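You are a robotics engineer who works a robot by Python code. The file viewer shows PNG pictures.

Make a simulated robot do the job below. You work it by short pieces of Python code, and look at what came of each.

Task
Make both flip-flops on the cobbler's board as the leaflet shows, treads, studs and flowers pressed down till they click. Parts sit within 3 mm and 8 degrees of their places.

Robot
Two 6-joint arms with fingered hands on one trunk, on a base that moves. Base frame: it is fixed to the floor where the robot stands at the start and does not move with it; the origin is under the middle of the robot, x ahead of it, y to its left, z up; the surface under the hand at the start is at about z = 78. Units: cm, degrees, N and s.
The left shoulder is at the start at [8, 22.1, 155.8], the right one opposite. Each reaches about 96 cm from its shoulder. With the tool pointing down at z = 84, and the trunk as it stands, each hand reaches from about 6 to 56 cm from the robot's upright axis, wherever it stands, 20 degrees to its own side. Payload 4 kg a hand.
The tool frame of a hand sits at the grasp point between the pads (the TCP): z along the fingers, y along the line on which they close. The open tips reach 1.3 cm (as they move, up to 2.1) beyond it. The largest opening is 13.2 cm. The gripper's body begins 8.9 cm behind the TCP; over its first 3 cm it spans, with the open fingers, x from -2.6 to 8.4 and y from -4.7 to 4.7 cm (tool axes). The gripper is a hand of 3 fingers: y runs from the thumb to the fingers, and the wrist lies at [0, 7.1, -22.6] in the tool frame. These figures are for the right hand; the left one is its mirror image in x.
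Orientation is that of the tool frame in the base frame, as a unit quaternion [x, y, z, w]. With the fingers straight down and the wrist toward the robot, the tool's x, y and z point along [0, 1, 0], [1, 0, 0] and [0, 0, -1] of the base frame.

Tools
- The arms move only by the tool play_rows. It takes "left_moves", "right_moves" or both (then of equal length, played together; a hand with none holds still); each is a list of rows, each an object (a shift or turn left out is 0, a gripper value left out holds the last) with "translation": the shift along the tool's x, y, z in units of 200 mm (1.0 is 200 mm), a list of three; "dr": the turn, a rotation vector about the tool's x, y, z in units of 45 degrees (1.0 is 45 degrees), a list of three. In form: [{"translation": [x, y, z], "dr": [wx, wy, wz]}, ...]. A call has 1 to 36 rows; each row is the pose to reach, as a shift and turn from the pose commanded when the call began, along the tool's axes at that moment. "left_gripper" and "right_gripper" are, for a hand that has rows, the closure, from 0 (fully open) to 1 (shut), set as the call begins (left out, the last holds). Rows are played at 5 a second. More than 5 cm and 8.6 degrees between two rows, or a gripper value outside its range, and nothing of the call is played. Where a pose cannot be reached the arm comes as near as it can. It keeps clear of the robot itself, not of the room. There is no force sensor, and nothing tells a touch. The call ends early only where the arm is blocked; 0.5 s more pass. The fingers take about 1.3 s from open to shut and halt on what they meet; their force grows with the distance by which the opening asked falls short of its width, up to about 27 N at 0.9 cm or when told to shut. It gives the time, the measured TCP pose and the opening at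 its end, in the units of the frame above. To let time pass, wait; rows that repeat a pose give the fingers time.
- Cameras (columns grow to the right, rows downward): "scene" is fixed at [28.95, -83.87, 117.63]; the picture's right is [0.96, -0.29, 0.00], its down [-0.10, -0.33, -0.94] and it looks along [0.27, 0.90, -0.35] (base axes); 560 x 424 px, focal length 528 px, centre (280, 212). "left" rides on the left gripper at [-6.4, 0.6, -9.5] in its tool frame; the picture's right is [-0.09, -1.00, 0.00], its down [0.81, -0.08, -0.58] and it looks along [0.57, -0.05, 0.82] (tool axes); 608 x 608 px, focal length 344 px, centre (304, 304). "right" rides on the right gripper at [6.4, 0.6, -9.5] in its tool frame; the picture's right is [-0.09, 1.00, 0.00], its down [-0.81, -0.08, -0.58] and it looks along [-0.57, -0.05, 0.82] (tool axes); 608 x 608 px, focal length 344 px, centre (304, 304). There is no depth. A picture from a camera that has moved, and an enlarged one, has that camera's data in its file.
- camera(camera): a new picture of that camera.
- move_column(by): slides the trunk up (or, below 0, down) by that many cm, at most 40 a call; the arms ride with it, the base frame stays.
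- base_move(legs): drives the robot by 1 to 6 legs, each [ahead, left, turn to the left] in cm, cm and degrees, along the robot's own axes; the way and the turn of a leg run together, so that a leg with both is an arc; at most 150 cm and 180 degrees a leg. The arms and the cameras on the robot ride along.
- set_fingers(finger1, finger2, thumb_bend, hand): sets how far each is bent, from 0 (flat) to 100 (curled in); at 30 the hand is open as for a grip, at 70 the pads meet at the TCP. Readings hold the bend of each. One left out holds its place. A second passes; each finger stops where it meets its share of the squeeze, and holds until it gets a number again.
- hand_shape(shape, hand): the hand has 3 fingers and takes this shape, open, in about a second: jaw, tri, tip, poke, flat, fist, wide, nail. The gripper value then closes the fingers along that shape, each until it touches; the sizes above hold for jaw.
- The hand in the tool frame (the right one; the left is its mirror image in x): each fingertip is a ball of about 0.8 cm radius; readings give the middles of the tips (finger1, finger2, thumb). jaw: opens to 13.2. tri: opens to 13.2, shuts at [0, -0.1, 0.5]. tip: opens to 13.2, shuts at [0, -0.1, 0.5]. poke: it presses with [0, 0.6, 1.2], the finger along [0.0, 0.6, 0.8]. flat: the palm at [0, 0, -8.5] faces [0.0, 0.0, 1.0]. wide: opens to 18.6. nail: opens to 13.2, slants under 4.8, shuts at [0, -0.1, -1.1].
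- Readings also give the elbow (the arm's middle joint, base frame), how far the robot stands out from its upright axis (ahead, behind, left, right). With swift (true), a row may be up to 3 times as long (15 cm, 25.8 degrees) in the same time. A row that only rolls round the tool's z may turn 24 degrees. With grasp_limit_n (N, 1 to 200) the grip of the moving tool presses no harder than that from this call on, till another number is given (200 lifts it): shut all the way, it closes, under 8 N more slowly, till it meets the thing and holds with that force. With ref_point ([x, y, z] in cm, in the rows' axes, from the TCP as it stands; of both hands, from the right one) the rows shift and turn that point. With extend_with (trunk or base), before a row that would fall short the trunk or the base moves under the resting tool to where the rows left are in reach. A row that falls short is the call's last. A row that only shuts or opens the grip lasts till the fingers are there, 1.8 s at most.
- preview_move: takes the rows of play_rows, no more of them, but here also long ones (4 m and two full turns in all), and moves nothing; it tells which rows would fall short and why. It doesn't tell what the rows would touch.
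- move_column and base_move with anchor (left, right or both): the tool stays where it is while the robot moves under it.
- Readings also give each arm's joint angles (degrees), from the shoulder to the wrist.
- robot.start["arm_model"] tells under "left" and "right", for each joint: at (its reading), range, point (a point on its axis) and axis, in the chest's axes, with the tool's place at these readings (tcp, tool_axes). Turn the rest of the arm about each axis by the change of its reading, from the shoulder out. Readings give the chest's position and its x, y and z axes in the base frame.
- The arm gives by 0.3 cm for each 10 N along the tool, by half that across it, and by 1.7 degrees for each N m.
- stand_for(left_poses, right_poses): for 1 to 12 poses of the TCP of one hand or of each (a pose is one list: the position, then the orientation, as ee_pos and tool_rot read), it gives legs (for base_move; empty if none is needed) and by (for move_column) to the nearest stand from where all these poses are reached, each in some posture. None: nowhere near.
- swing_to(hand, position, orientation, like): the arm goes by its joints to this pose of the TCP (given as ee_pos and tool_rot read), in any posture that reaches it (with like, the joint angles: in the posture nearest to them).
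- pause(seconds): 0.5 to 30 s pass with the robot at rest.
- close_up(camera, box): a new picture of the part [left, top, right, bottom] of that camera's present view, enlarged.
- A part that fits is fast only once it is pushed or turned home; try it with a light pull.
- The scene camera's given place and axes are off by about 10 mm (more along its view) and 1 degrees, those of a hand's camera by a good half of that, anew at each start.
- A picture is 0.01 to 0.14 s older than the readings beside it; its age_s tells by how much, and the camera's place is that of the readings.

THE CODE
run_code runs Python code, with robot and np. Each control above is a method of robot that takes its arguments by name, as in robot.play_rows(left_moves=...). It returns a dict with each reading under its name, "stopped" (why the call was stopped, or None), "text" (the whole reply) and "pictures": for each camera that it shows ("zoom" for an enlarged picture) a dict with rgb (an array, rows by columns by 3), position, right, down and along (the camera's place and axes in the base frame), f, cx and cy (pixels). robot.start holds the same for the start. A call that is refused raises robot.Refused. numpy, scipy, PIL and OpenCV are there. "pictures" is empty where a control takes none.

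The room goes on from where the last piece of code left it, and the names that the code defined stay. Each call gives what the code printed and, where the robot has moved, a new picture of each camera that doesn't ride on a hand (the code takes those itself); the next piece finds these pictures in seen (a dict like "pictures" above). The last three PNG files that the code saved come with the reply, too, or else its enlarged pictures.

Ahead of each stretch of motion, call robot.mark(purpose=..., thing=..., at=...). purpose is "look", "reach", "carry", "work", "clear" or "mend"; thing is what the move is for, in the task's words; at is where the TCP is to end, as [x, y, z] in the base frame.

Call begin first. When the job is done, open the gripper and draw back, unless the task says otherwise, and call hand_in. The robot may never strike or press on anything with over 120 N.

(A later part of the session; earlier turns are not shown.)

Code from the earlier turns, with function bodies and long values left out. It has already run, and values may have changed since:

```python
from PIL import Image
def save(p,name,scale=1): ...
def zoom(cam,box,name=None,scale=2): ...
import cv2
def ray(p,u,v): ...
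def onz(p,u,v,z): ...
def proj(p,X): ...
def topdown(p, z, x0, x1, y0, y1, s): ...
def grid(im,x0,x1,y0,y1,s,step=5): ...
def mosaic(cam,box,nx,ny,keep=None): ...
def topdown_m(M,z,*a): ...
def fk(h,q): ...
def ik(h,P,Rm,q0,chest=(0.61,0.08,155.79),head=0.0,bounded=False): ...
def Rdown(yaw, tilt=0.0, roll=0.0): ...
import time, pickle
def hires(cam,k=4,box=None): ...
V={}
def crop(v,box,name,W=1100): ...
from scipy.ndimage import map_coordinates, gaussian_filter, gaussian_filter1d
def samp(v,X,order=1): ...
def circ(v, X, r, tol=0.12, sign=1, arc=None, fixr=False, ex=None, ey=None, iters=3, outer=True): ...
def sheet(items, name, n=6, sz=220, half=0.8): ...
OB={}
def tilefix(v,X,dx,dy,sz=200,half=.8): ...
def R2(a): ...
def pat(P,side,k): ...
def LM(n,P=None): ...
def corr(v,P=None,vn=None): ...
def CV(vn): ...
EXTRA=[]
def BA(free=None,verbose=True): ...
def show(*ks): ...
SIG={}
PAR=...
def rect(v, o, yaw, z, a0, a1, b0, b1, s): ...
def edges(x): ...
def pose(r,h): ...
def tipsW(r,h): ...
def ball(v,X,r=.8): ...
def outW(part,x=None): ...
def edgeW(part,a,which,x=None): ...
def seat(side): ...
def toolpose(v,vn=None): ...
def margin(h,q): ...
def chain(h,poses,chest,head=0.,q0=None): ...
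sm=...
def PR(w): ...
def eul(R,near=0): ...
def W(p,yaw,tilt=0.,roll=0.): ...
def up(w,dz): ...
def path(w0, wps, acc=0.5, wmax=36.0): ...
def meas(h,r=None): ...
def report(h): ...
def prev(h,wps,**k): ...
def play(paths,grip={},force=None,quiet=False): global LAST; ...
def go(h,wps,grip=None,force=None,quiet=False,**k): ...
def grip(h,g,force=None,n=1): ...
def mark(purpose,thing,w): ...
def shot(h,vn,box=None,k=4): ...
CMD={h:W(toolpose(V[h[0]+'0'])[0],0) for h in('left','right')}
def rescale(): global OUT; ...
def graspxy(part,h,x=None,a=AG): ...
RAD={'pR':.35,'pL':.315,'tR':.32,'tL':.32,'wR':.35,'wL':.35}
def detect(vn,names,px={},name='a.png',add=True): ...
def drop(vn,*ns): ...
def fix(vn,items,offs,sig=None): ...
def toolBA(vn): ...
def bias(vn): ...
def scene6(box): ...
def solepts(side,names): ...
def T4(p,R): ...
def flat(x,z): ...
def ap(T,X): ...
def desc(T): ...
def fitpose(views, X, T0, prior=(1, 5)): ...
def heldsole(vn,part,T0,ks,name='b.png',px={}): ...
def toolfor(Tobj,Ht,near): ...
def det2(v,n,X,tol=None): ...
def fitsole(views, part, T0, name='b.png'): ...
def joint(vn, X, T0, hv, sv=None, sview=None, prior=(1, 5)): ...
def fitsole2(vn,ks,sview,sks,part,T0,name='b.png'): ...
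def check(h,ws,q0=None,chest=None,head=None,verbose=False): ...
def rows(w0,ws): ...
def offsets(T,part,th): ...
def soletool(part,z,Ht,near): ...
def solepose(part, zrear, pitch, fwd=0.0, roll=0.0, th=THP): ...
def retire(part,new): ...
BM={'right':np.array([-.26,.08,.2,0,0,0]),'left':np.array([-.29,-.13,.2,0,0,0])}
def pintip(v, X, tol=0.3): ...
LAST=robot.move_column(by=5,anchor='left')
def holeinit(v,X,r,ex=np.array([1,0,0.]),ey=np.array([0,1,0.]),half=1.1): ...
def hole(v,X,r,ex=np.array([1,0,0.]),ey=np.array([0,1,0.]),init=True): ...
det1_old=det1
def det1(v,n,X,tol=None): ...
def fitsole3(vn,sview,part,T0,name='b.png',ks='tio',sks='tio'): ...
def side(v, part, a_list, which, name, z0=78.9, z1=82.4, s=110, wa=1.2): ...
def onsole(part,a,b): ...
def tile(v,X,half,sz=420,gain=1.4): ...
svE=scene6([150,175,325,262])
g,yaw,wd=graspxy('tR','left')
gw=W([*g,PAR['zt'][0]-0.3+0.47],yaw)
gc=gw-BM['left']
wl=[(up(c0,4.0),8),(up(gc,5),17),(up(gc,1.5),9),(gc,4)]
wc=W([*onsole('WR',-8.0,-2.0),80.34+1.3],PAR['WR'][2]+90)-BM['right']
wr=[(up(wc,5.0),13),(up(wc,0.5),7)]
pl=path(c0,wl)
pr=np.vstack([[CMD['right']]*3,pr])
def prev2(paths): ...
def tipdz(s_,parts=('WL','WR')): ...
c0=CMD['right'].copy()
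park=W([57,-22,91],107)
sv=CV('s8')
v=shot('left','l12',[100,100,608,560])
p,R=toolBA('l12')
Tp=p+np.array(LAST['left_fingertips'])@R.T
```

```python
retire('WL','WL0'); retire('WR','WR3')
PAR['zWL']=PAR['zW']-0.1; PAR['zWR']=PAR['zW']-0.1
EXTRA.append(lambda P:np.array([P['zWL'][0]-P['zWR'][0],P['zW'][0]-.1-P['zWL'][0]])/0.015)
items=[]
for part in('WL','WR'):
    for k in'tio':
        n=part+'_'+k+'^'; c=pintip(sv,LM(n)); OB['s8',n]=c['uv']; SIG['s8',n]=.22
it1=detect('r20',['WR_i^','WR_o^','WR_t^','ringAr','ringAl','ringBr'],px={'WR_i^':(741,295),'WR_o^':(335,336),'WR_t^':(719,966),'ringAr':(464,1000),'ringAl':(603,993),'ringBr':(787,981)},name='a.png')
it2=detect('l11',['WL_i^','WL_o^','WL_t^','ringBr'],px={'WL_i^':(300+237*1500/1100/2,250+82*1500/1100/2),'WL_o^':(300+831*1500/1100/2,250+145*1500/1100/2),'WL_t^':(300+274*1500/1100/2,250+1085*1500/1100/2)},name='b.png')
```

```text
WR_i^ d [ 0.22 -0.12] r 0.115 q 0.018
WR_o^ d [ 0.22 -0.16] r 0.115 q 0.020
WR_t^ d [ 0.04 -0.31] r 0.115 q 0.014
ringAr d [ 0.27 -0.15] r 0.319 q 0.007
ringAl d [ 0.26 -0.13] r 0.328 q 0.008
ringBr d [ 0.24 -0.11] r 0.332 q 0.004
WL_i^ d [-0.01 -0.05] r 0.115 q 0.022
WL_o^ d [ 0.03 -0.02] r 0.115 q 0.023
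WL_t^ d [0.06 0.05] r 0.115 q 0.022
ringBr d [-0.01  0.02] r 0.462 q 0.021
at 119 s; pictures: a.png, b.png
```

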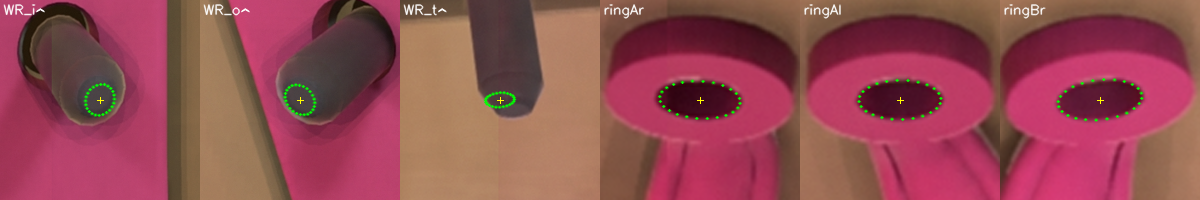

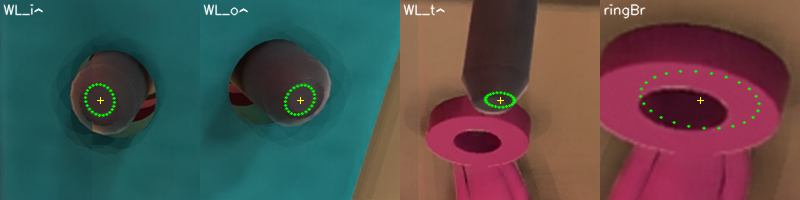

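```python
lib8='''
def basis(ax):
    ax=np.asarray(ax,float); ax=ax/np.linalg.norm(ax); ex=np.cross([0,1,0.],ax); ex/=np.linalg.norm(ex); return ex,np.cross(ax,ex),ax
def hullpts(v,X,prof,ax=(0,0,1),step=1.5,skip_last=False):
    ex,ey,ax=basis(ax); th=np.radians(np.arange(0,360,3.)); C=np.cos(th)[:,None]*ex+np.sin(th)[:,None]*ey
    P=np.vstack([X+r*C+z*ax for r,z in prof]); lab=np.repeat(np.arange(len(prof)),len(th)); U=proj(v,P)
    from scipy.spatial import ConvexHull
    h=ConvexHull(U).vertices; pts=[];nr=[]; carry=0.
    for a,b in zip(h,np.roll(h,-1)):
        if skip_last and lab[a]==lab[b]==len(prof)-1: continue
        d=U[b]-U[a]; L=np.linalg.norm(d); t=carry
        while t<L: pts.append(U[a]+d*t/L); nr.append(np.array([d[1],-d[0]])/L); t+=step
        carry=t-L
    return np.array(pts),np.array(nr)
def silfit(v,X,prof,ax=(0,0,1),search=.35,skip_last=False,keep=None,cap=.12):
    X=np.array(X,float); d=(X-v['position'])@v['along']; ppc=v['f']/d
    pts,nr=hullpts(v,X,prof,ax,step=max(1,ppc*.03),skip_last=skip_last); uv=proj(v,X)
    if keep is not None: m=keep(pts-uv,nr); pts,nr=pts[m],nr[m]
    S=int(np.ceil(search*ppc))+2; x0,y0=(pts.min(0)-S-8).astype(int); x1,y1=(pts.max(0)+S+9).astype(int)
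    I=cv2.getRectSubPix(v['rgb'],(int(x1-x0),int(y1-y0)),(x0+(x1-x0-1)/2,y0+(y1-y0-1)/2)).astype(np.float32); I=np.log(I+15)
    I=np.dstack([I.mean(-1),1.5*(I[...,0]-I[...,1]),1.5*(I[...,2]-I[...,1])])
    sg=max(.9,ppc*.012); gx=gaussian_filter(I,(sg,sg,0),order=(0,1,0))*sg*2.5; gy=gaussian_filter(I,(sg,sg,0),order=(1,0,0))*sg*2.5
    def score(D):
        q=pts[None]+D[:,None]-[x0+.5,y0+.5]; mx=q[...,0].astype(np.float32); my=q[...,1].astype(np.float32)
        g=cv2.remap(gx,mx,my,cv2.INTER_LINEAR)*nr[None,:,:1]+cv2.remap(gy,mx,my,cv2.INTER_LINEAR)*nr[None,:,1:]
        g=np.linalg.norm(g,axis=-1); return (g/(g+cap*3)).mean(1)
    st=max(1.,S/25); r=np.arange(-S+2,S-1,st); D=np.stack(np.meshgrid(r,r),-1).reshape(-1,2); b=D[np.argmax(score(D))]
    r=np.linspace(-st,st,11); D=b+np.stack(np.meshgrid(r,r),-1).reshape(-1,2); sc=score(D); b=D[np.argmax(sc)]
    u=uv+b; dd=ray(v,*u); Xn=v['position']+dd*d/(dd@v['along'])
    return dict(X=Xn,uv=u,r=0,q=float(sc.max()),sil=pts+b)
def sheet(items,name,n=6,sz=220,half=0.8,gain=1.):
    tiles=[]
    for lab,v,c in items:
        X=c['X']; uv=proj(v,X); d=(X-v['position'])@v['along']; h=max(half,c.get('r',0)*1.6)*v['f']/d; s=sz/(2*h)
        A=np.array([[s,0,sz/2-.5-(uv[0]-.5)*s],[0,s,sz/2-.5-(uv[1]-.5)*s]])
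        t=np.clip(cv2.warpAffine(v['rgb'],A,(sz,sz),flags=cv2.INTER_CUBIC)*float(gain),0,255).astype(np.uint8); Q=[]
        if c.get('r',0)>0:
            th=np.radians(np.arange(0,360,15.)); ex=c.get('ex',np.array([1,0,0.])); ey=c.get('ey',np.array([0,1,0.]))
            Q=(proj(v,X+c['r']*(np.cos(th)[:,None]*ex+np.sin(th)[:,None]*ey))-uv)*s+sz/2-.5
        if 'sil' in c: Q=(c['sil'][::max(1,len(c['sil'])//36)]-uv)*s+sz/2-.5
        for q in Q: cv2.circle(t,(int(q[0]*16),int(q[1]*16)),14,(0,255,0),-1,cv2.LINE_AA,4)
        cv2.drawMarker(t,(sz//2,sz//2),(255,255,0),cv2.MARKER_CROSS,7,1)
        cv2.putText(t,lab,(3,14),0,.45,(255,255,255),1,cv2.LINE_AA)
        tiles.append(t)
    n=min(n,len(tiles))
    while len(tiles)%n: tiles.append(np.zeros((sz,sz,3),np.uint8))
    Image.fromarray(np.vstack([np.hstack(tiles[i:i+n]) for i in range(0,len(tiles),n)])).save(name)
PIN=[(.115,0),(.252,-.25),(.252,-.75)]
def det1(v,n,X,tol=None):
    key=n[0].lower()+n[1:2]
    if n[-1]=='^': return silfit(v,X,PIN,skip_last=True,search=tol or .4)
    if n.startswith('ring'): return circ(v,holeinit(v,X,.33,half=.8),.33,tol=.08,fixr=True)
    if key in('pR','pL','tR','tL') and n[2]=='_': return hole(v,X,RAD[key])
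    return det1_old(v,n,X,tol)
def detect(vn,names,px={},name='a.png',add=True):
    v=CV(vn); items=[]
    for n in names:
        X=LM(n)
        if n in px: X=onz(v,px[n][0]*2,px[n][1]*2,X[2])
        uv=proj(v,X)
        if min(uv)<15 or uv[0]>v['rgb'].shape[1]-15 or uv[1]>v['rgb'].shape[0]-15: print('out',n); continue
        c=det1(v,n,X); items.append((n,v,c))
        if add: OB[vn,n]=c['uv']; SIG[vn,n]=.2 if n[-1]=='^' else .13
        print(n,np.round(c['X']-LM(n),2),'q %.3f'%c['q'],end='; ')
    print()
    if name: sheet(items,name,7,200)
    return items
'''
exec(lib8)
it=detect('s8',[p_+'_'+k+'^' for p_ in('WL','WR') for k in'tio'],name=None)
it+=detect('r20',['WR_i^','WR_o^','WR_t^'],name=None)
it+=detect('l11',['WL_i^','WL_o^','WL_t^','ringBr','ringBl'],name=None)
sheet(it,'a.png',7,200)
t=time.time(); BA(); show('WL','WR','zWL','zWR','hpin','pat','m_scene','m_left','m_right'); print(time.time()-t); print(seat('L')[0],seat('R')[0])
```

```text
WL_t^ [-0.02  0.01  0.02] q 0.576; WL_i^ [-0.    0.01  0.04] q 0.731; WL_o^ [-0.01  0.01  0.02] q 0.570; WR_t^ [0.01 0.02 0.05] q 0.403; WR_i^ [0.03 0.   0.03] q 0.609; WR_o^ [0.02 0.01 0.04] q 0.669; 
WR_i^ [ 0.19 -0.15  0.11] q 0.688; WR_o^ [ 0.18 -0.14  0.11] q 0.665; WR_t^ [ 0.12 -0.16  0.06] q 0.528; 
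WL_i^ [ 0.06 -0.06  0.02] q 0.632; WL_o^ [0.   0.05 0.02] q 0.656; WL_t^ [ 0.1  -0.    0.06] q 0.576; ringBr [ 0.2  -0.07  0.  ] q 0.007; ringBl [ 0.19 -0.04  0.  ] q 0.008; 
cost 65.5 n 386
WL [54.998 14.4   18.324] +- [0.032 0.035 0.112]
WR [57.908  5.221 16.684] +- [0.033 0.043 0.108]
zWL [79.875] +- [0.046]
zWR [79.881] +- [0.048]
hpin [4.707 2.128] +- [0.01  0.006]
pat [12.627  0.603 -4.913] +- [0.011 0.004 0.006]
m_scene [-1.474  1.383  0.259  0.241  0.929 -0.332] +- [0.088 0.057 0.092 0.024 0.045 0.028]
m_left [-0.313  0.412 -0.309  0.24   0.581 -0.047] +- [0.034 0.039 0.046 0.051 0.065 0.064]
m_right [ 0.179  0.16  -0.764 -0.708  0.691  0.485] +- [0.039 0.04  0.045 0.044 0.058 0.054]
16.953302145004272
[55.001 14.473 18.545  0.521] [57.93   5.212 16.555  0.521]
at 119 s; pictures: a.png
```

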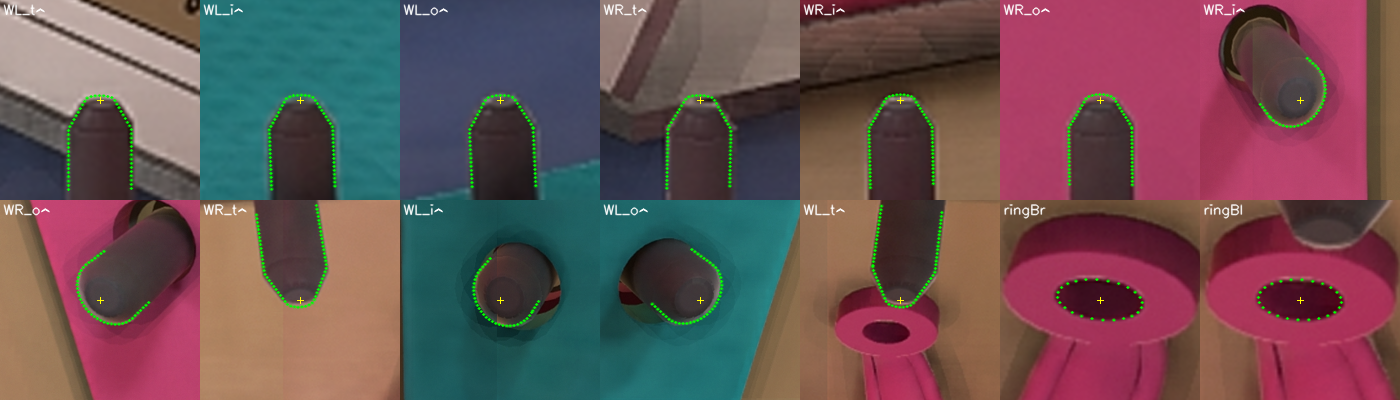

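```python
PIN[:]=[(.13,0),(.268,-.22),(.268,-.75)]
it=detect('s8',[p_+'_'+k+'^' for p_ in('WL','WR') for k in'tio'],name=None)
it+=detect('r20',['WR_i^','WR_o^','WR_t^'],name=None)
it+=detect('l11',['WL_i^','WL_o^','WL_t^'],name=None)
sheet(it,'a.png',6,200)
BA(); rescale(); show('WL','WR','zWL','zWR','hpin','pat')
THT=.7
grip('left',1.0,force=22)
v=shot('left','l13',[150,150,450,456])
T=fitsole3('l13',None,'tR',flat(PAR['tR'],PAR['zt'][0]))
Ht=np.linalg.inv(T4(*toolBA('l13')))@T
ztoe=LM('WR_t^')[2]; print(ztoe)
w=toolfor(solepose('WR',ztoe+0.65,0,0.05,th=THT),Ht,-72)-BM['left']; print(w)
c0=CMD['left'].copy(); wm=c0*.65+w*.35; wm[2]=w[2]+1.0
wl=[(up(c0,3.0),7),(wm,15),(w+[-.9,3,1.0,0,0,0],18),(up(w,1.0),7),(w,2)]
ws=path(c0,wl); print(ws[:,:3].round(1).tolist()); check('left',ws); prev('left',wl)
```

```text
WL_t^ [ 0.01 -0.    0.01] q 0.603; WL_i^ [-0.   -0.   -0.01] q 0.736; WL_o^ [ 0.   -0.02 -0.06] q 0.579; WR_t^ [ 0.   -0.02 -0.04] q 0.447; WR_i^ [ 0.01 -0.    0.  ] q 0.611; WR_o^ [ 0.   -0.   -0.01] q 0.669; 
WR_i^ [-0.01 -0.02 -0.01] q 0.735; WR_o^ [-0.01  0.01 -0.01] q 0.717; WR_t^ [-0.02 -0.01 -0.02] q 0.576; 
WL_i^ [-0.02  0.02 -0.01] q 0.738; WL_o^ [ 0.   -0.02 -0.01] q 0.738; WL_t^ [-0.02 -0.01 -0.02] q 0.628; 
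cost 56.8 n 386
WL [55.005 14.391 18.28 ] +- [0.032 0.035 0.112]
WR [57.909  5.213 16.719] +- [0.033 0.043 0.108]
zWL [79.862] +- [0.046]
zWR [79.86] +- [0.047]
hpin [4.724 2.124] +- [0.01  0.006]
pat [12.627  0.604 -4.91 ] +- [0.011 0.004 0.006]
left t 119.9 stop None meas [ 36.28  37.2   80.26 -73.68   0.13   0.1 ] -cmd [-0.41 -0.15  0.23  0.21  0.13  0.1 ] open 7.27 tips [[-1.26, 4.48, 0.46], [1.16, 4.64, 0.52], [0.03, -4.53, 0.45]] q [15.3, -7.8, 0.0, 85.0, -40.7, -80.9, -80.7] chest z 151.74
l13 cam-derived pose - cmd [-0.22 -0.15  0.3   0.26  0.13  0.09]
sole [44.91 41.64 80.26 15.77 -0.07  0.25] res [-0. -0.  0. -0.  0.  0.] bias [-0.221 -0.146  0.295  0.26   0.13   0.086]
84.58397909007331
[ 49.874   0.739  85.781 -72.679   0.055  -0.161]
[[36.7, 37.3, 80.3], [36.7, 37.3, 81.1], [36.8, 37.0, 82.3], [37.3, 35.7, 83.3], [38.1, 33.5, 84.2], [39.0, 30.8, 84.9], [40.0, 28.2, 85.7], [41.0, 25.5, 86.3], [42.0, 22.5, 86.7], [43.2, 19.3, 86.8], [44.4, 16.1, 86.8], [45.6, 12.8, 86.8], [46.8, 9.6, 86.8], [48.0, 6.4, 86.8], [48.9, 3.9, 86.8], [49.4, 2.2, 86.8], [49.7, 1.3, 86.7], [49.9, 0.8, 86.4], [49.9, 0.7, 86.1], [49.9, 0.7, 85.9], [49.9, 0.7, 85.8]]
min margin 4 max err 0.00 max step 6
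21 rows; every row is in reach
at 120 s; pictures: scene, a.png, b.png
```

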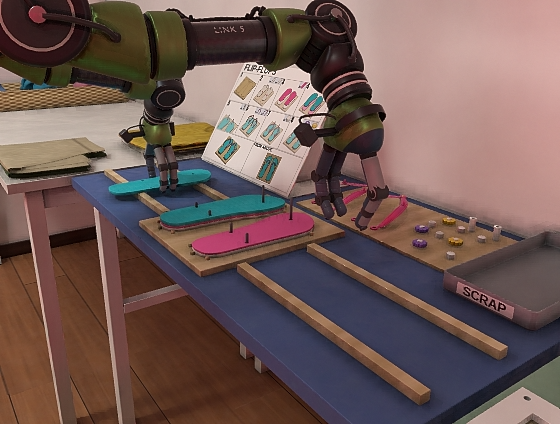

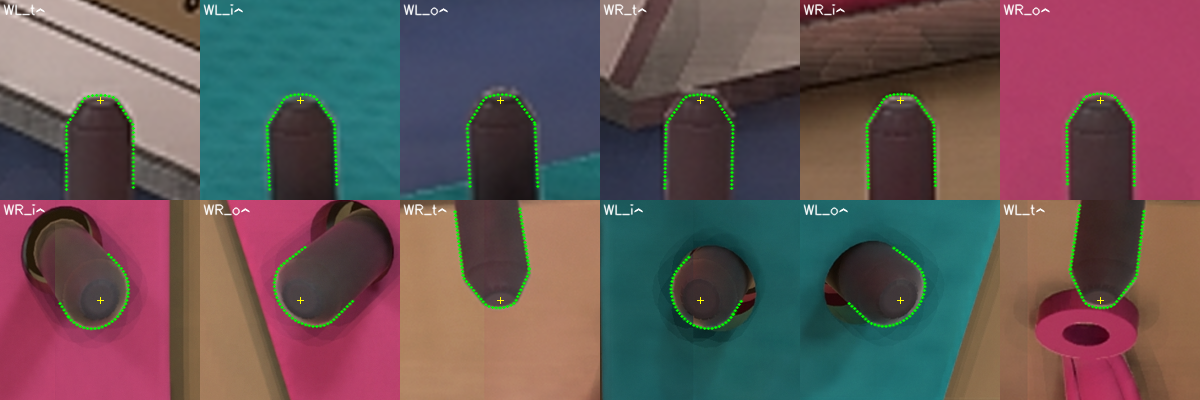

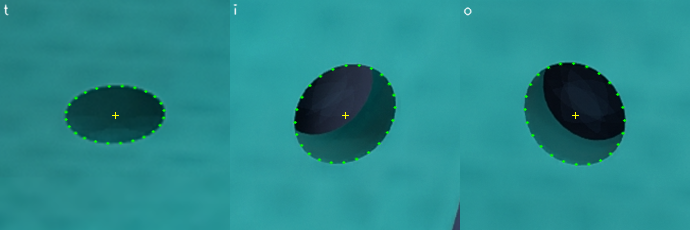

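```python
mark('carry','right footbed',up(w,-4.6))
go('left',wl)
v=shot('left','l14'); crop(v,[0,0,2432,2432],'a.png',1216)
sv=scene6([185,165,325,262]); crop(sv,np.array([185,165,325,262])*6,'c.png',1300)
T=fitsole3('l14',sv,'tR',T4(*toolBA('l14'))@Ht); o=offsets(T,'WR',THT)
```

```text
left t 125.0 stop None meas [ 49.52   0.54  86.09 -72.51   0.13   0.1 ] -cmd [-0.35 -0.2   0.31  0.17  0.08  0.26] open 7.27 tips [[-1.26, 4.48, 0.46], [1.16, 4.64, 0.52], [0.03, -4.53, 0.45]] q [-33.1, 24.3, 0.0, 54.5, -25.8, -109.4, -41.3] chest z 151.82
l14 cam-derived pose - cmd [-0.17 -0.16  0.26  0.16  0.15  0.04]
sole [58.07  5.18 85.87 16.74  0.38  0.08] res [-0.1 -0.1  0.1 -0.  -0.   0.1 -0.  -0.2  0.   0.1  0.1  0.1] bias [-0.21  -0.157  0.259  0.149  0.113  0.039]
hole bottoms - pin tips
 [[ 0.16 -0.04  0.59]
 [ 0.16 -0.04  3.28]
 [ 0.16 -0.04  3.27]]
at 125 s; pictures: scene, a.png, c.png, b.png
```

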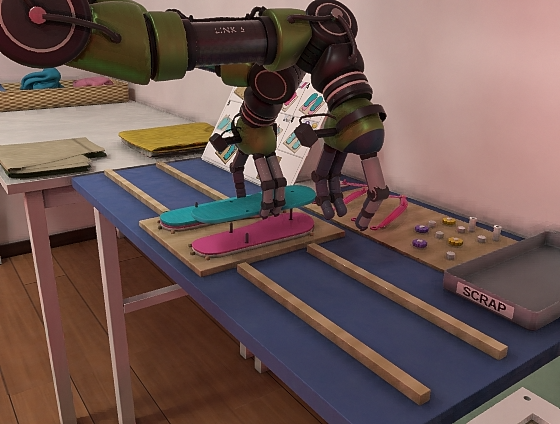

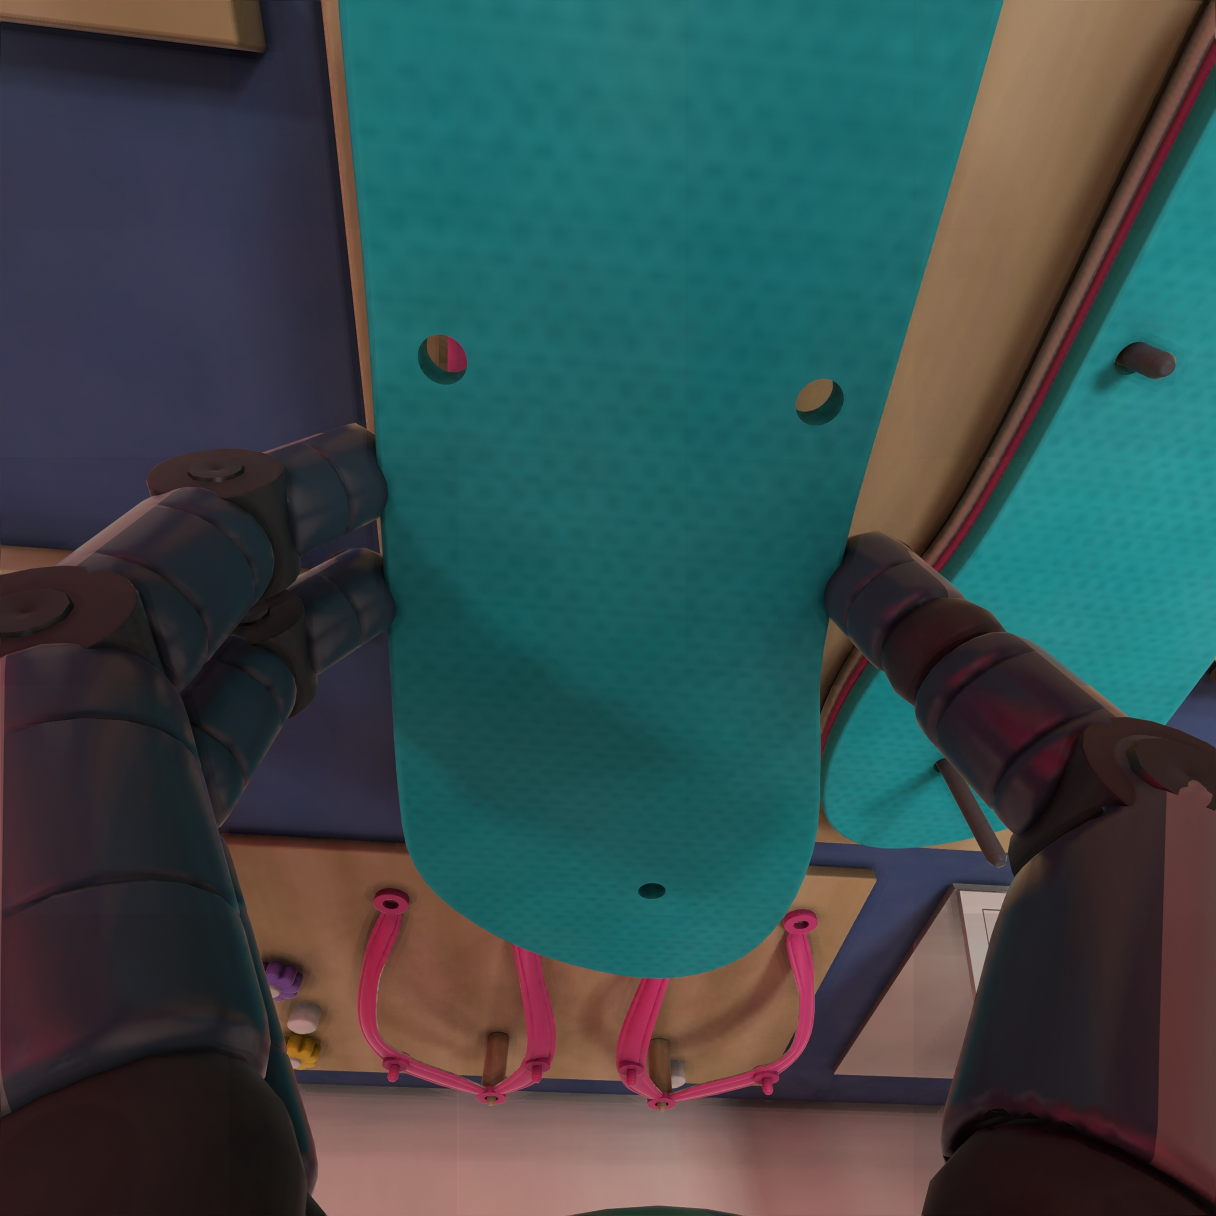

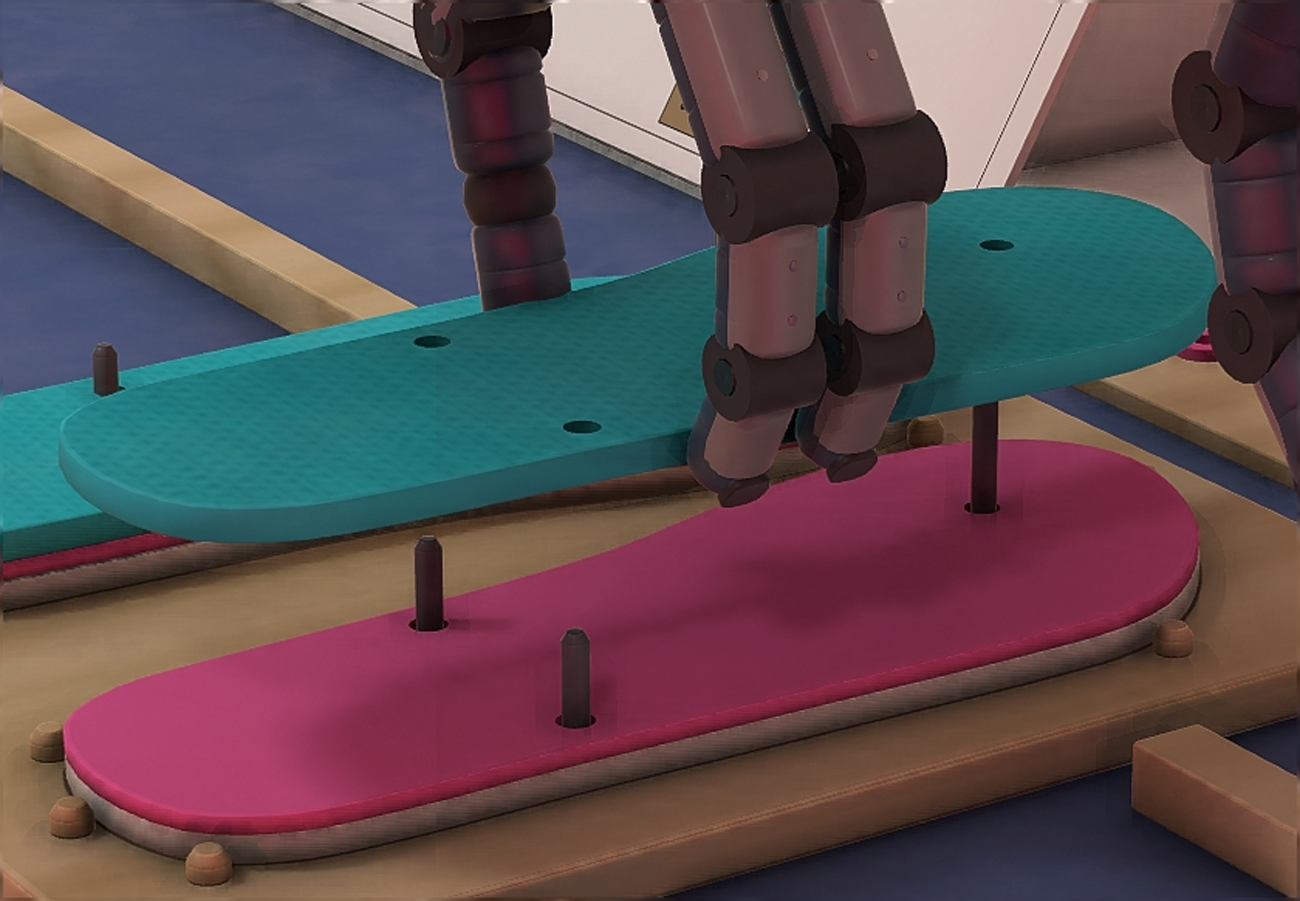

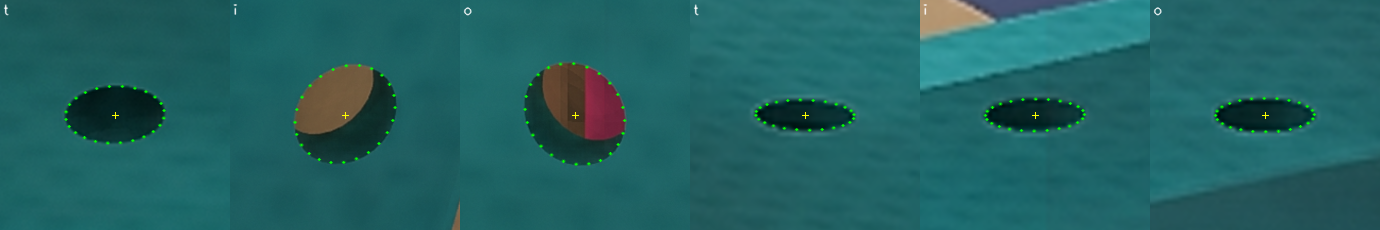

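```python
it=detect('l14',['WL_i^','WL_t^','ringAr','ringBl'],name='a.png')
T=fitsole3('l14',sv,'tR',T); o=offsets(T,'WR',THT)
```

```text
WL_i^ [-0.01  0.03  0.  ] q 0.731; WL_t^ [0.01 0.04 0.02] q 0.536; ringAr [0.   0.02 0.  ] q 0.003; ringBl [-0.01  0.02  0.  ] q 0.005; 
sole [58.07  5.16 85.86 16.72  0.37  0.03] res [-0.1  0.1  0.5 -0.  -0.3  0.1  0.1  0.2  0.1  0.7  0.1  0.6  0.1  0.1 -0.6 -1.3  0.2 -0.2  0.1  0.9] bias [-0.21  -0.167  0.243  0.139  0.14   0.007]
hole bottoms - pin tips
 [[ 0.16 -0.05  0.58]
 [ 0.16 -0.05  3.26]
 [ 0.16 -0.05  3.26]]
at 125 s; pictures: a.png, b.png
```

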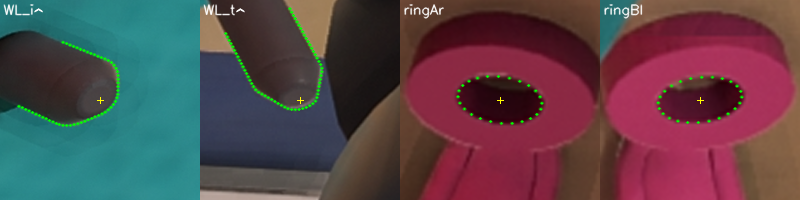

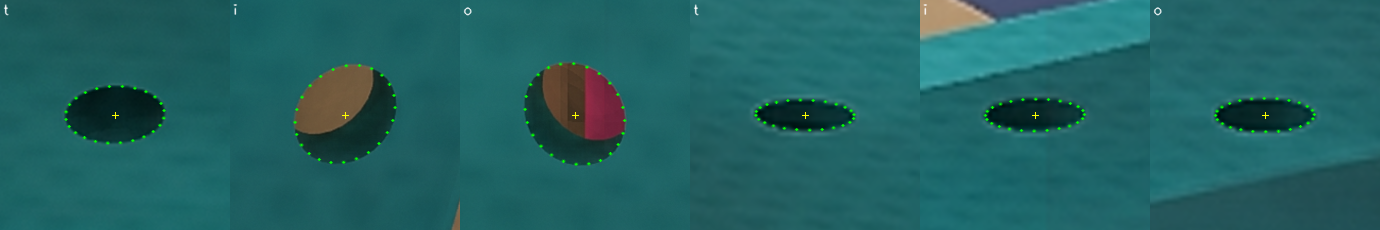

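```python
Ht=np.linalg.inv(T4(*toolBA('l14')))@T
w=CMD['left']+np.array([-.07,.025,-1.6,0,0,0])
go('left',[(up(w,1.25),1),(w,1.5)],acc=0.3)
v=shot('left','l15',[100,100,608,560]); crop(v,[0,0,2432,2432],'a.png',1216)
sv=scene6([185,175,325,262])
it=detect('l15',['WL_t^','ringAr','ringBl'],name='c.png')
T=fitsole3('l15',sv,'tR',T4(*toolBA('l15'))@Ht); o=offsets(T,'WR',THT)
```

```text
left t 126.8 stop None meas [ 49.49   0.58  84.5  -72.51   0.13   0.1 ] -cmd [-0.31 -0.18  0.32  0.17  0.08  0.26] open 7.27 tips [[-1.26, 4.48, 0.46], [1.16, 4.64, 0.52], [0.03, -4.53, 0.45]] q [-33.1, 25.3, 0.0, 50.1, -25.3, -106.5, -39.7] chest z 151.82
l15 cam-derived pose - cmd [-0.22 -0.15  0.39  0.22  0.21 -0.  ]
WL_t^ [-0.24 -0.3  -0.24] q 0.303; ringAr [0.13 0.08 0.  ] q 0.007; ringBl [0.06 0.12 0.  ] q 0.007; 
sole [58.09  5.22 84.99 16.83  0.95  0.21] res [  0.3  -0.6   0.2   0.5  -0.5   0.2   4.2 -14.2 -44.4   1.5 -39.    1.1   7.3  -0.2   0.1  -0.   -3.   -0.3] bias [-0.088 -0.148  1.047  0.18  -1.574  0.076]
hole bottoms - pin tips
 [[ 0.17  0.   -0.29]
 [ 0.17 -0.02  2.52]
 [ 0.18 -0.02  2.5 ]]
at 127 s; pictures: scene, a.png, c.png, b.png
```

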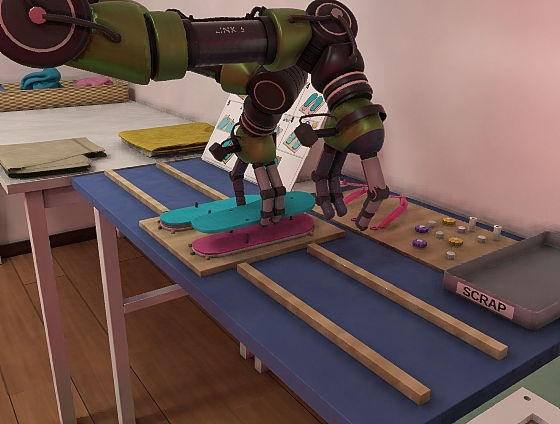

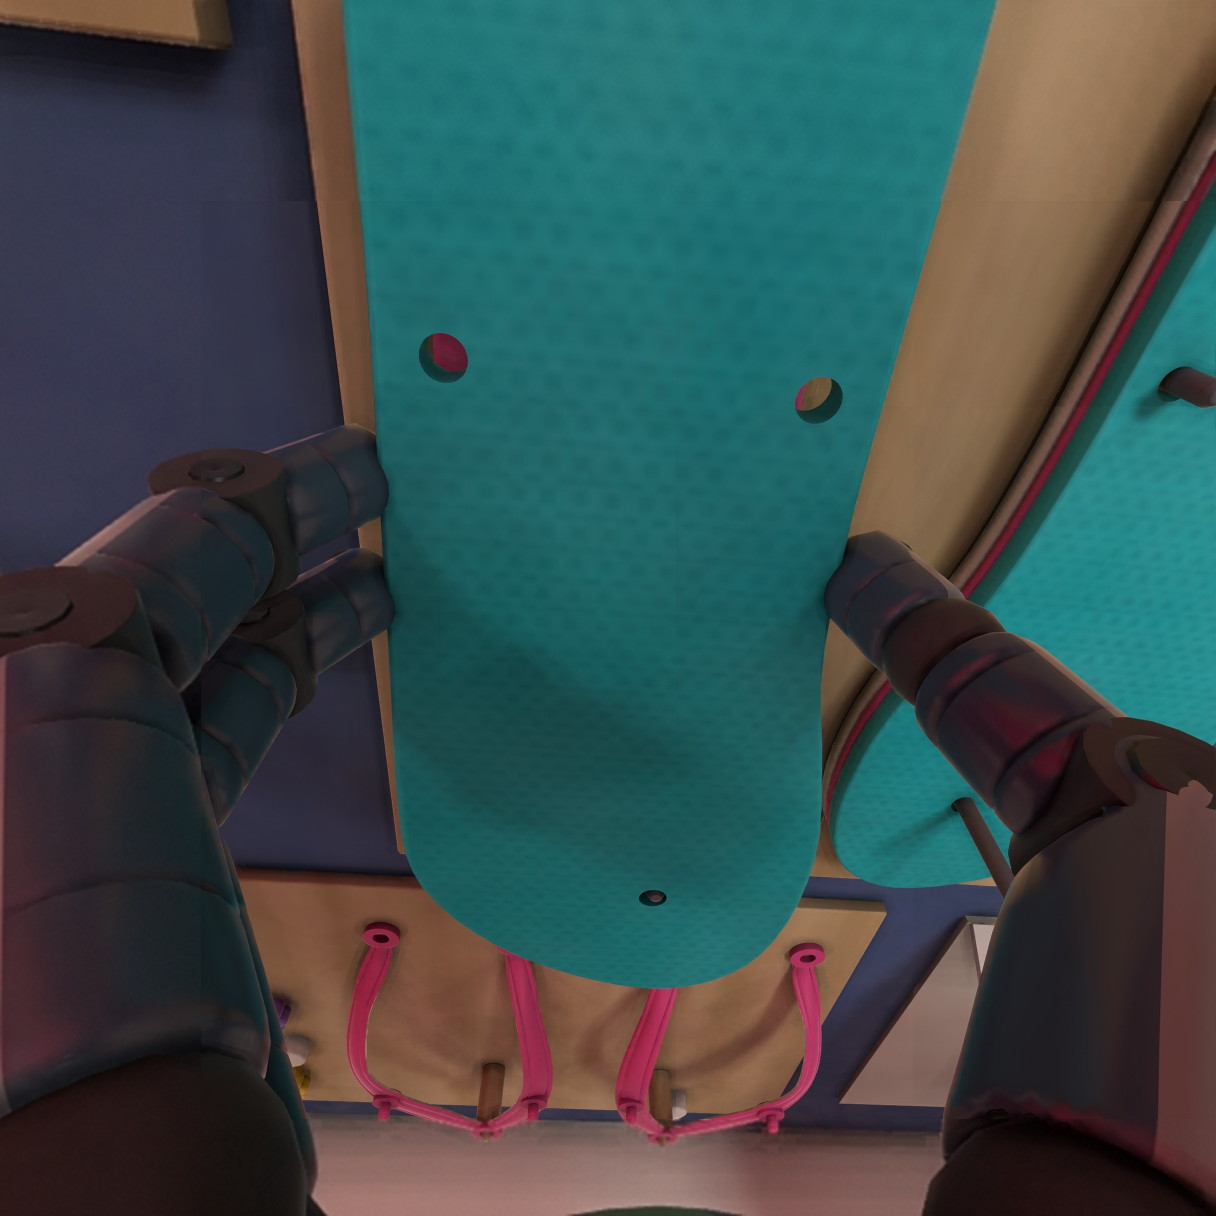

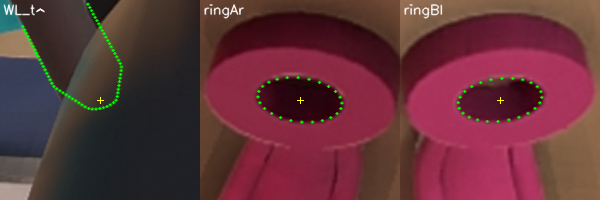

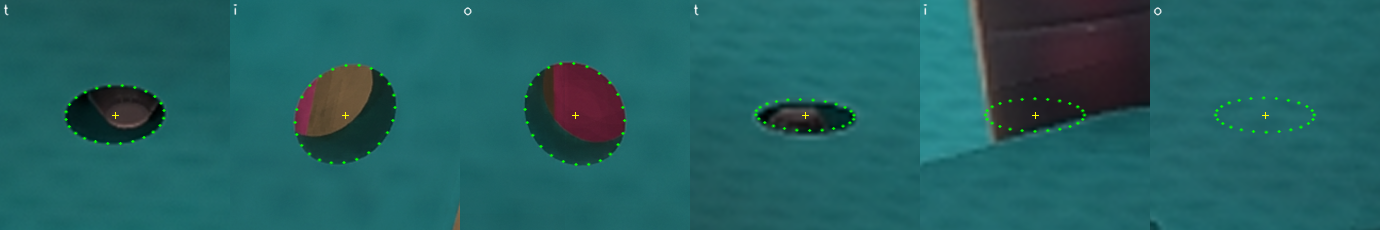

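```python
drop('l15','WL_t^'); PAR['e_l15']=np.zeros(6)
T=fitsole3('l15',sv,'tR',T4(*toolBA('l15'))@Ht); o=offsets(T,'WR',THT)
```

```text
sole [57.97  5.18 84.57 16.8  -0.84  0.14] res [ 0.  -0.1  0.   0.1 -0.1 -0.   0.2 -0.4 -0.1  0.2 -0.1  0.  -0.1 -0.2  0.   0.2] bias [-0.223 -0.19   0.347  0.159  0.169  0.05 ]
hole bottoms - pin tips
 [[ 0.07 -0.03 -0.71]
 [ 0.08 -0.05  1.71]
 [ 0.09 -0.05  1.69]]
at 127 s; pictures: b.png
```

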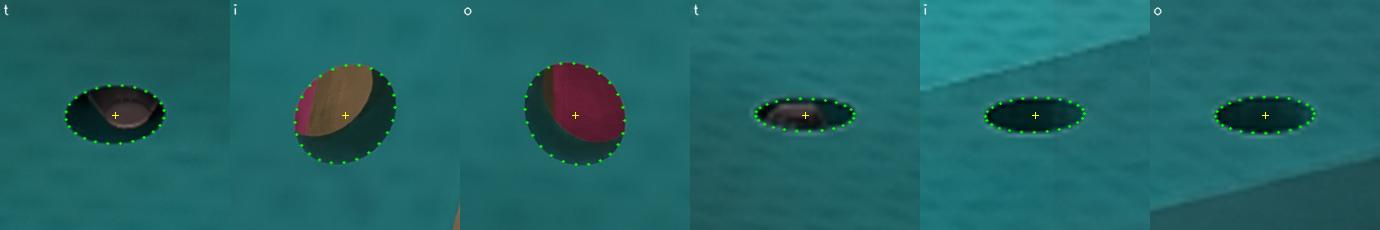

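```python
w=CMD['left']+np.array([-.045,.06,-3.0,-.05,0,0])
go('left',[(up(w,2.7),1),(up(w,1.5),2.5),(w,2)],acc=0.3)
p=robot.camera(camera='left')['pictures']['left']; save(p,'a.png',1.6)
sv=scene6([185,185,325,262]); crop(sv,np.array([185,185,325,262])*6,'c.png',1300)
```

```text
left t 129.1 stop None meas [ 49.41   0.49  81.42 -72.51   0.13   0.1 ] -cmd [-0.35 -0.33  0.24  0.22  0.08  0.26] open 7.27 tips [[-1.26, 4.48, 0.46], [1.16, 4.64, 0.52], [0.03, -4.53, 0.45]] q [-33.1, 28.8, 0.0, 38.7, -24.5, -99.2, -36.3] chest z 151.82
at 129 s; pictures: scene, a.png, c.png
```

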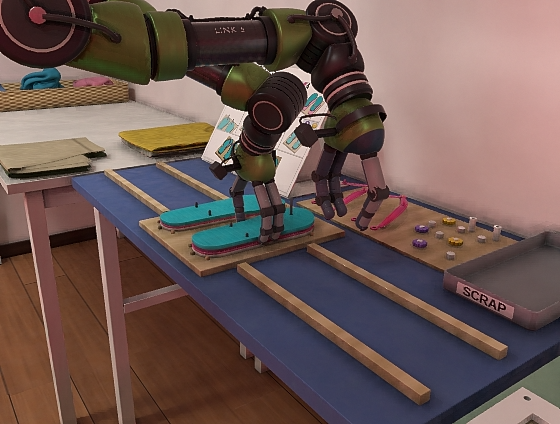

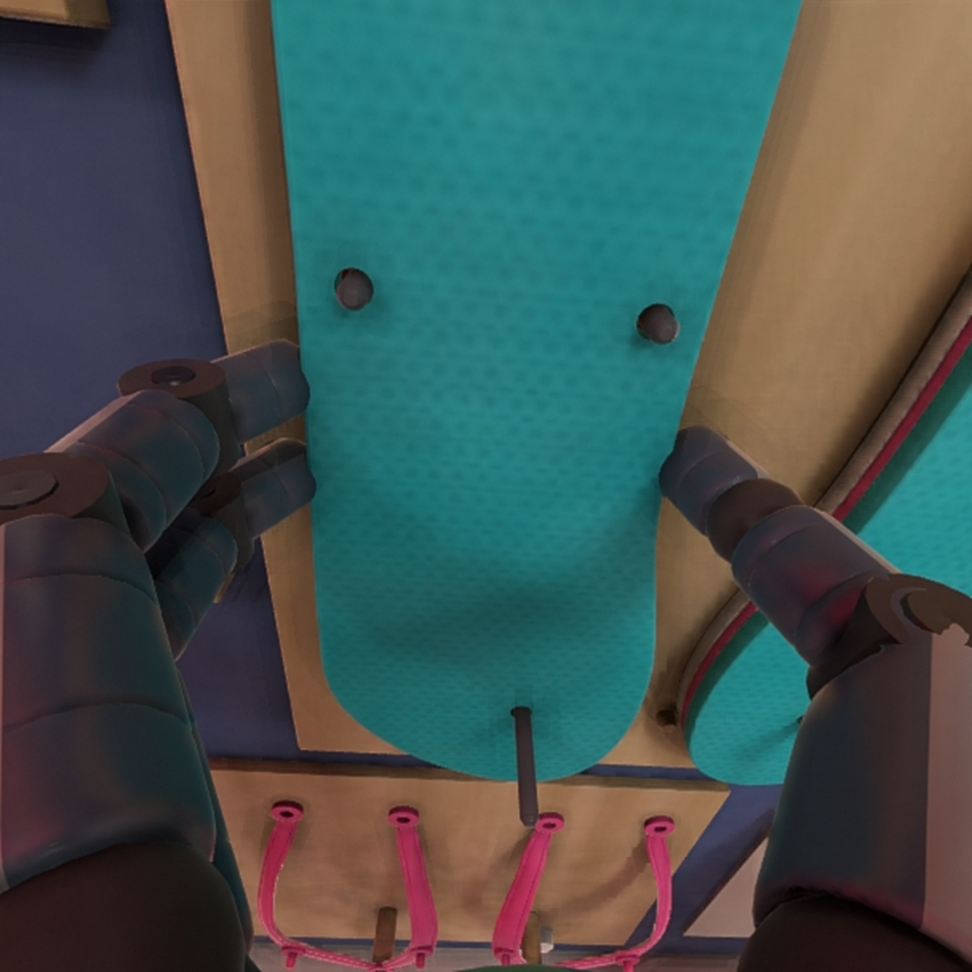

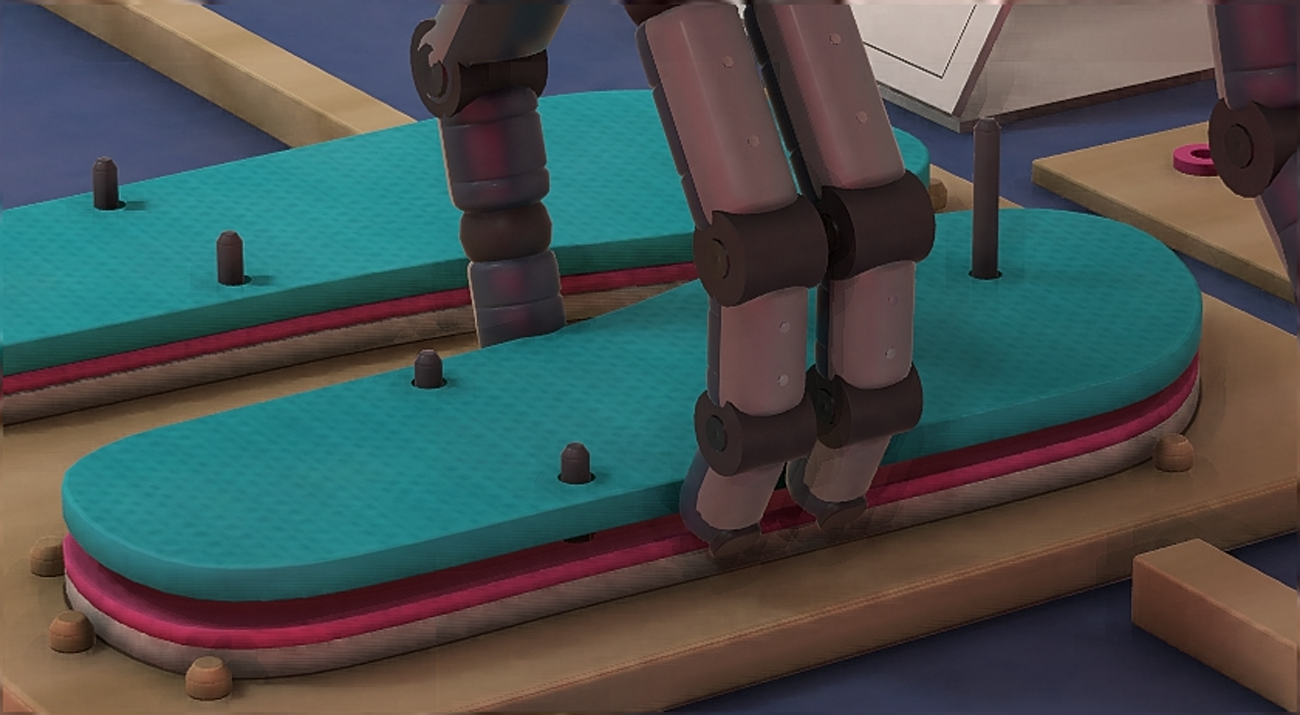

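```python
mark('clear','right footbed',CMD['left'])
grip('left',0.29)
sv=scene6([150,175,325,262]); crop(sv,np.array([150,175,325,262])*6,'c.png',1400)
s0=CV('s0')
def upright(v,X,half=1.8,sz=360):
    # picture of the upright plane through X that faces the camera, with a mm scale
    d=X-v['position']; hd=np.r_[d[:2],0]; hd/=np.linalg.norm(hd); ex=np.cross(hd,[0,0,1.]); g=(np.arange(sz)+.5-sz/2)/sz*2*half
    t=np.clip(samp(v,X+g[None,:,None]*ex-g[:,None,None]*np.array([0,0,1.]),3)*1.3,0,255).astype(np.uint8).copy()
    for q in np.arange(-half,half,.5):
        q=np.round(q*2)/2; r=int(sz/2+q*sz/2/half); cv2.line(t,(0,r),(8,r),(255,255,0)); cv2.line(t,(r,0),(r,8),(255,255,0))
    return t
tl=[]
for n in('st1','tu1','fp1'):
    a,b,hh=sm[n]; tl.append(upright(s0,onz(s0,a*2+400,b*2+750,78.6+hh)-[0,0,hh/2],2.0,400))
tl2=[upright(s0,onz(s0,a*2+400,b*2+750,z),2.0,400) for a,b,z in((1009,222,81.0),(934,215,81.6),(922,308,78.9))]
Image.fromarray(np.vstack([np.hstack(tl),np.hstack(tl2)])).save('a.png')
b=(63,92,-44,2,30)
Image.fromarray(np.vstack([grid(rect(CV(vn),[0,0],17.55,79.5,*b),*b,step=5) for vn in('r1',)])).save('b.png')
```

```text
left t 130.3 stop None meas [ 49.42   0.49  81.43 -72.51   0.13   0.1 ] -cmd [-0.34 -0.33  0.25  0.22  0.08  0.26] open 9.33 tips [[-1.25, 5.48, 0.62], [1.21, 5.5, 0.56], [-0.03, -5.63, 0.38]] q [-33.1, 28.8, 0.0, 38.7, -24.5, -99.2, -36.3] chest z 151.82
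at 130 s; pictures: scene, c.png, a.png, b.png
```

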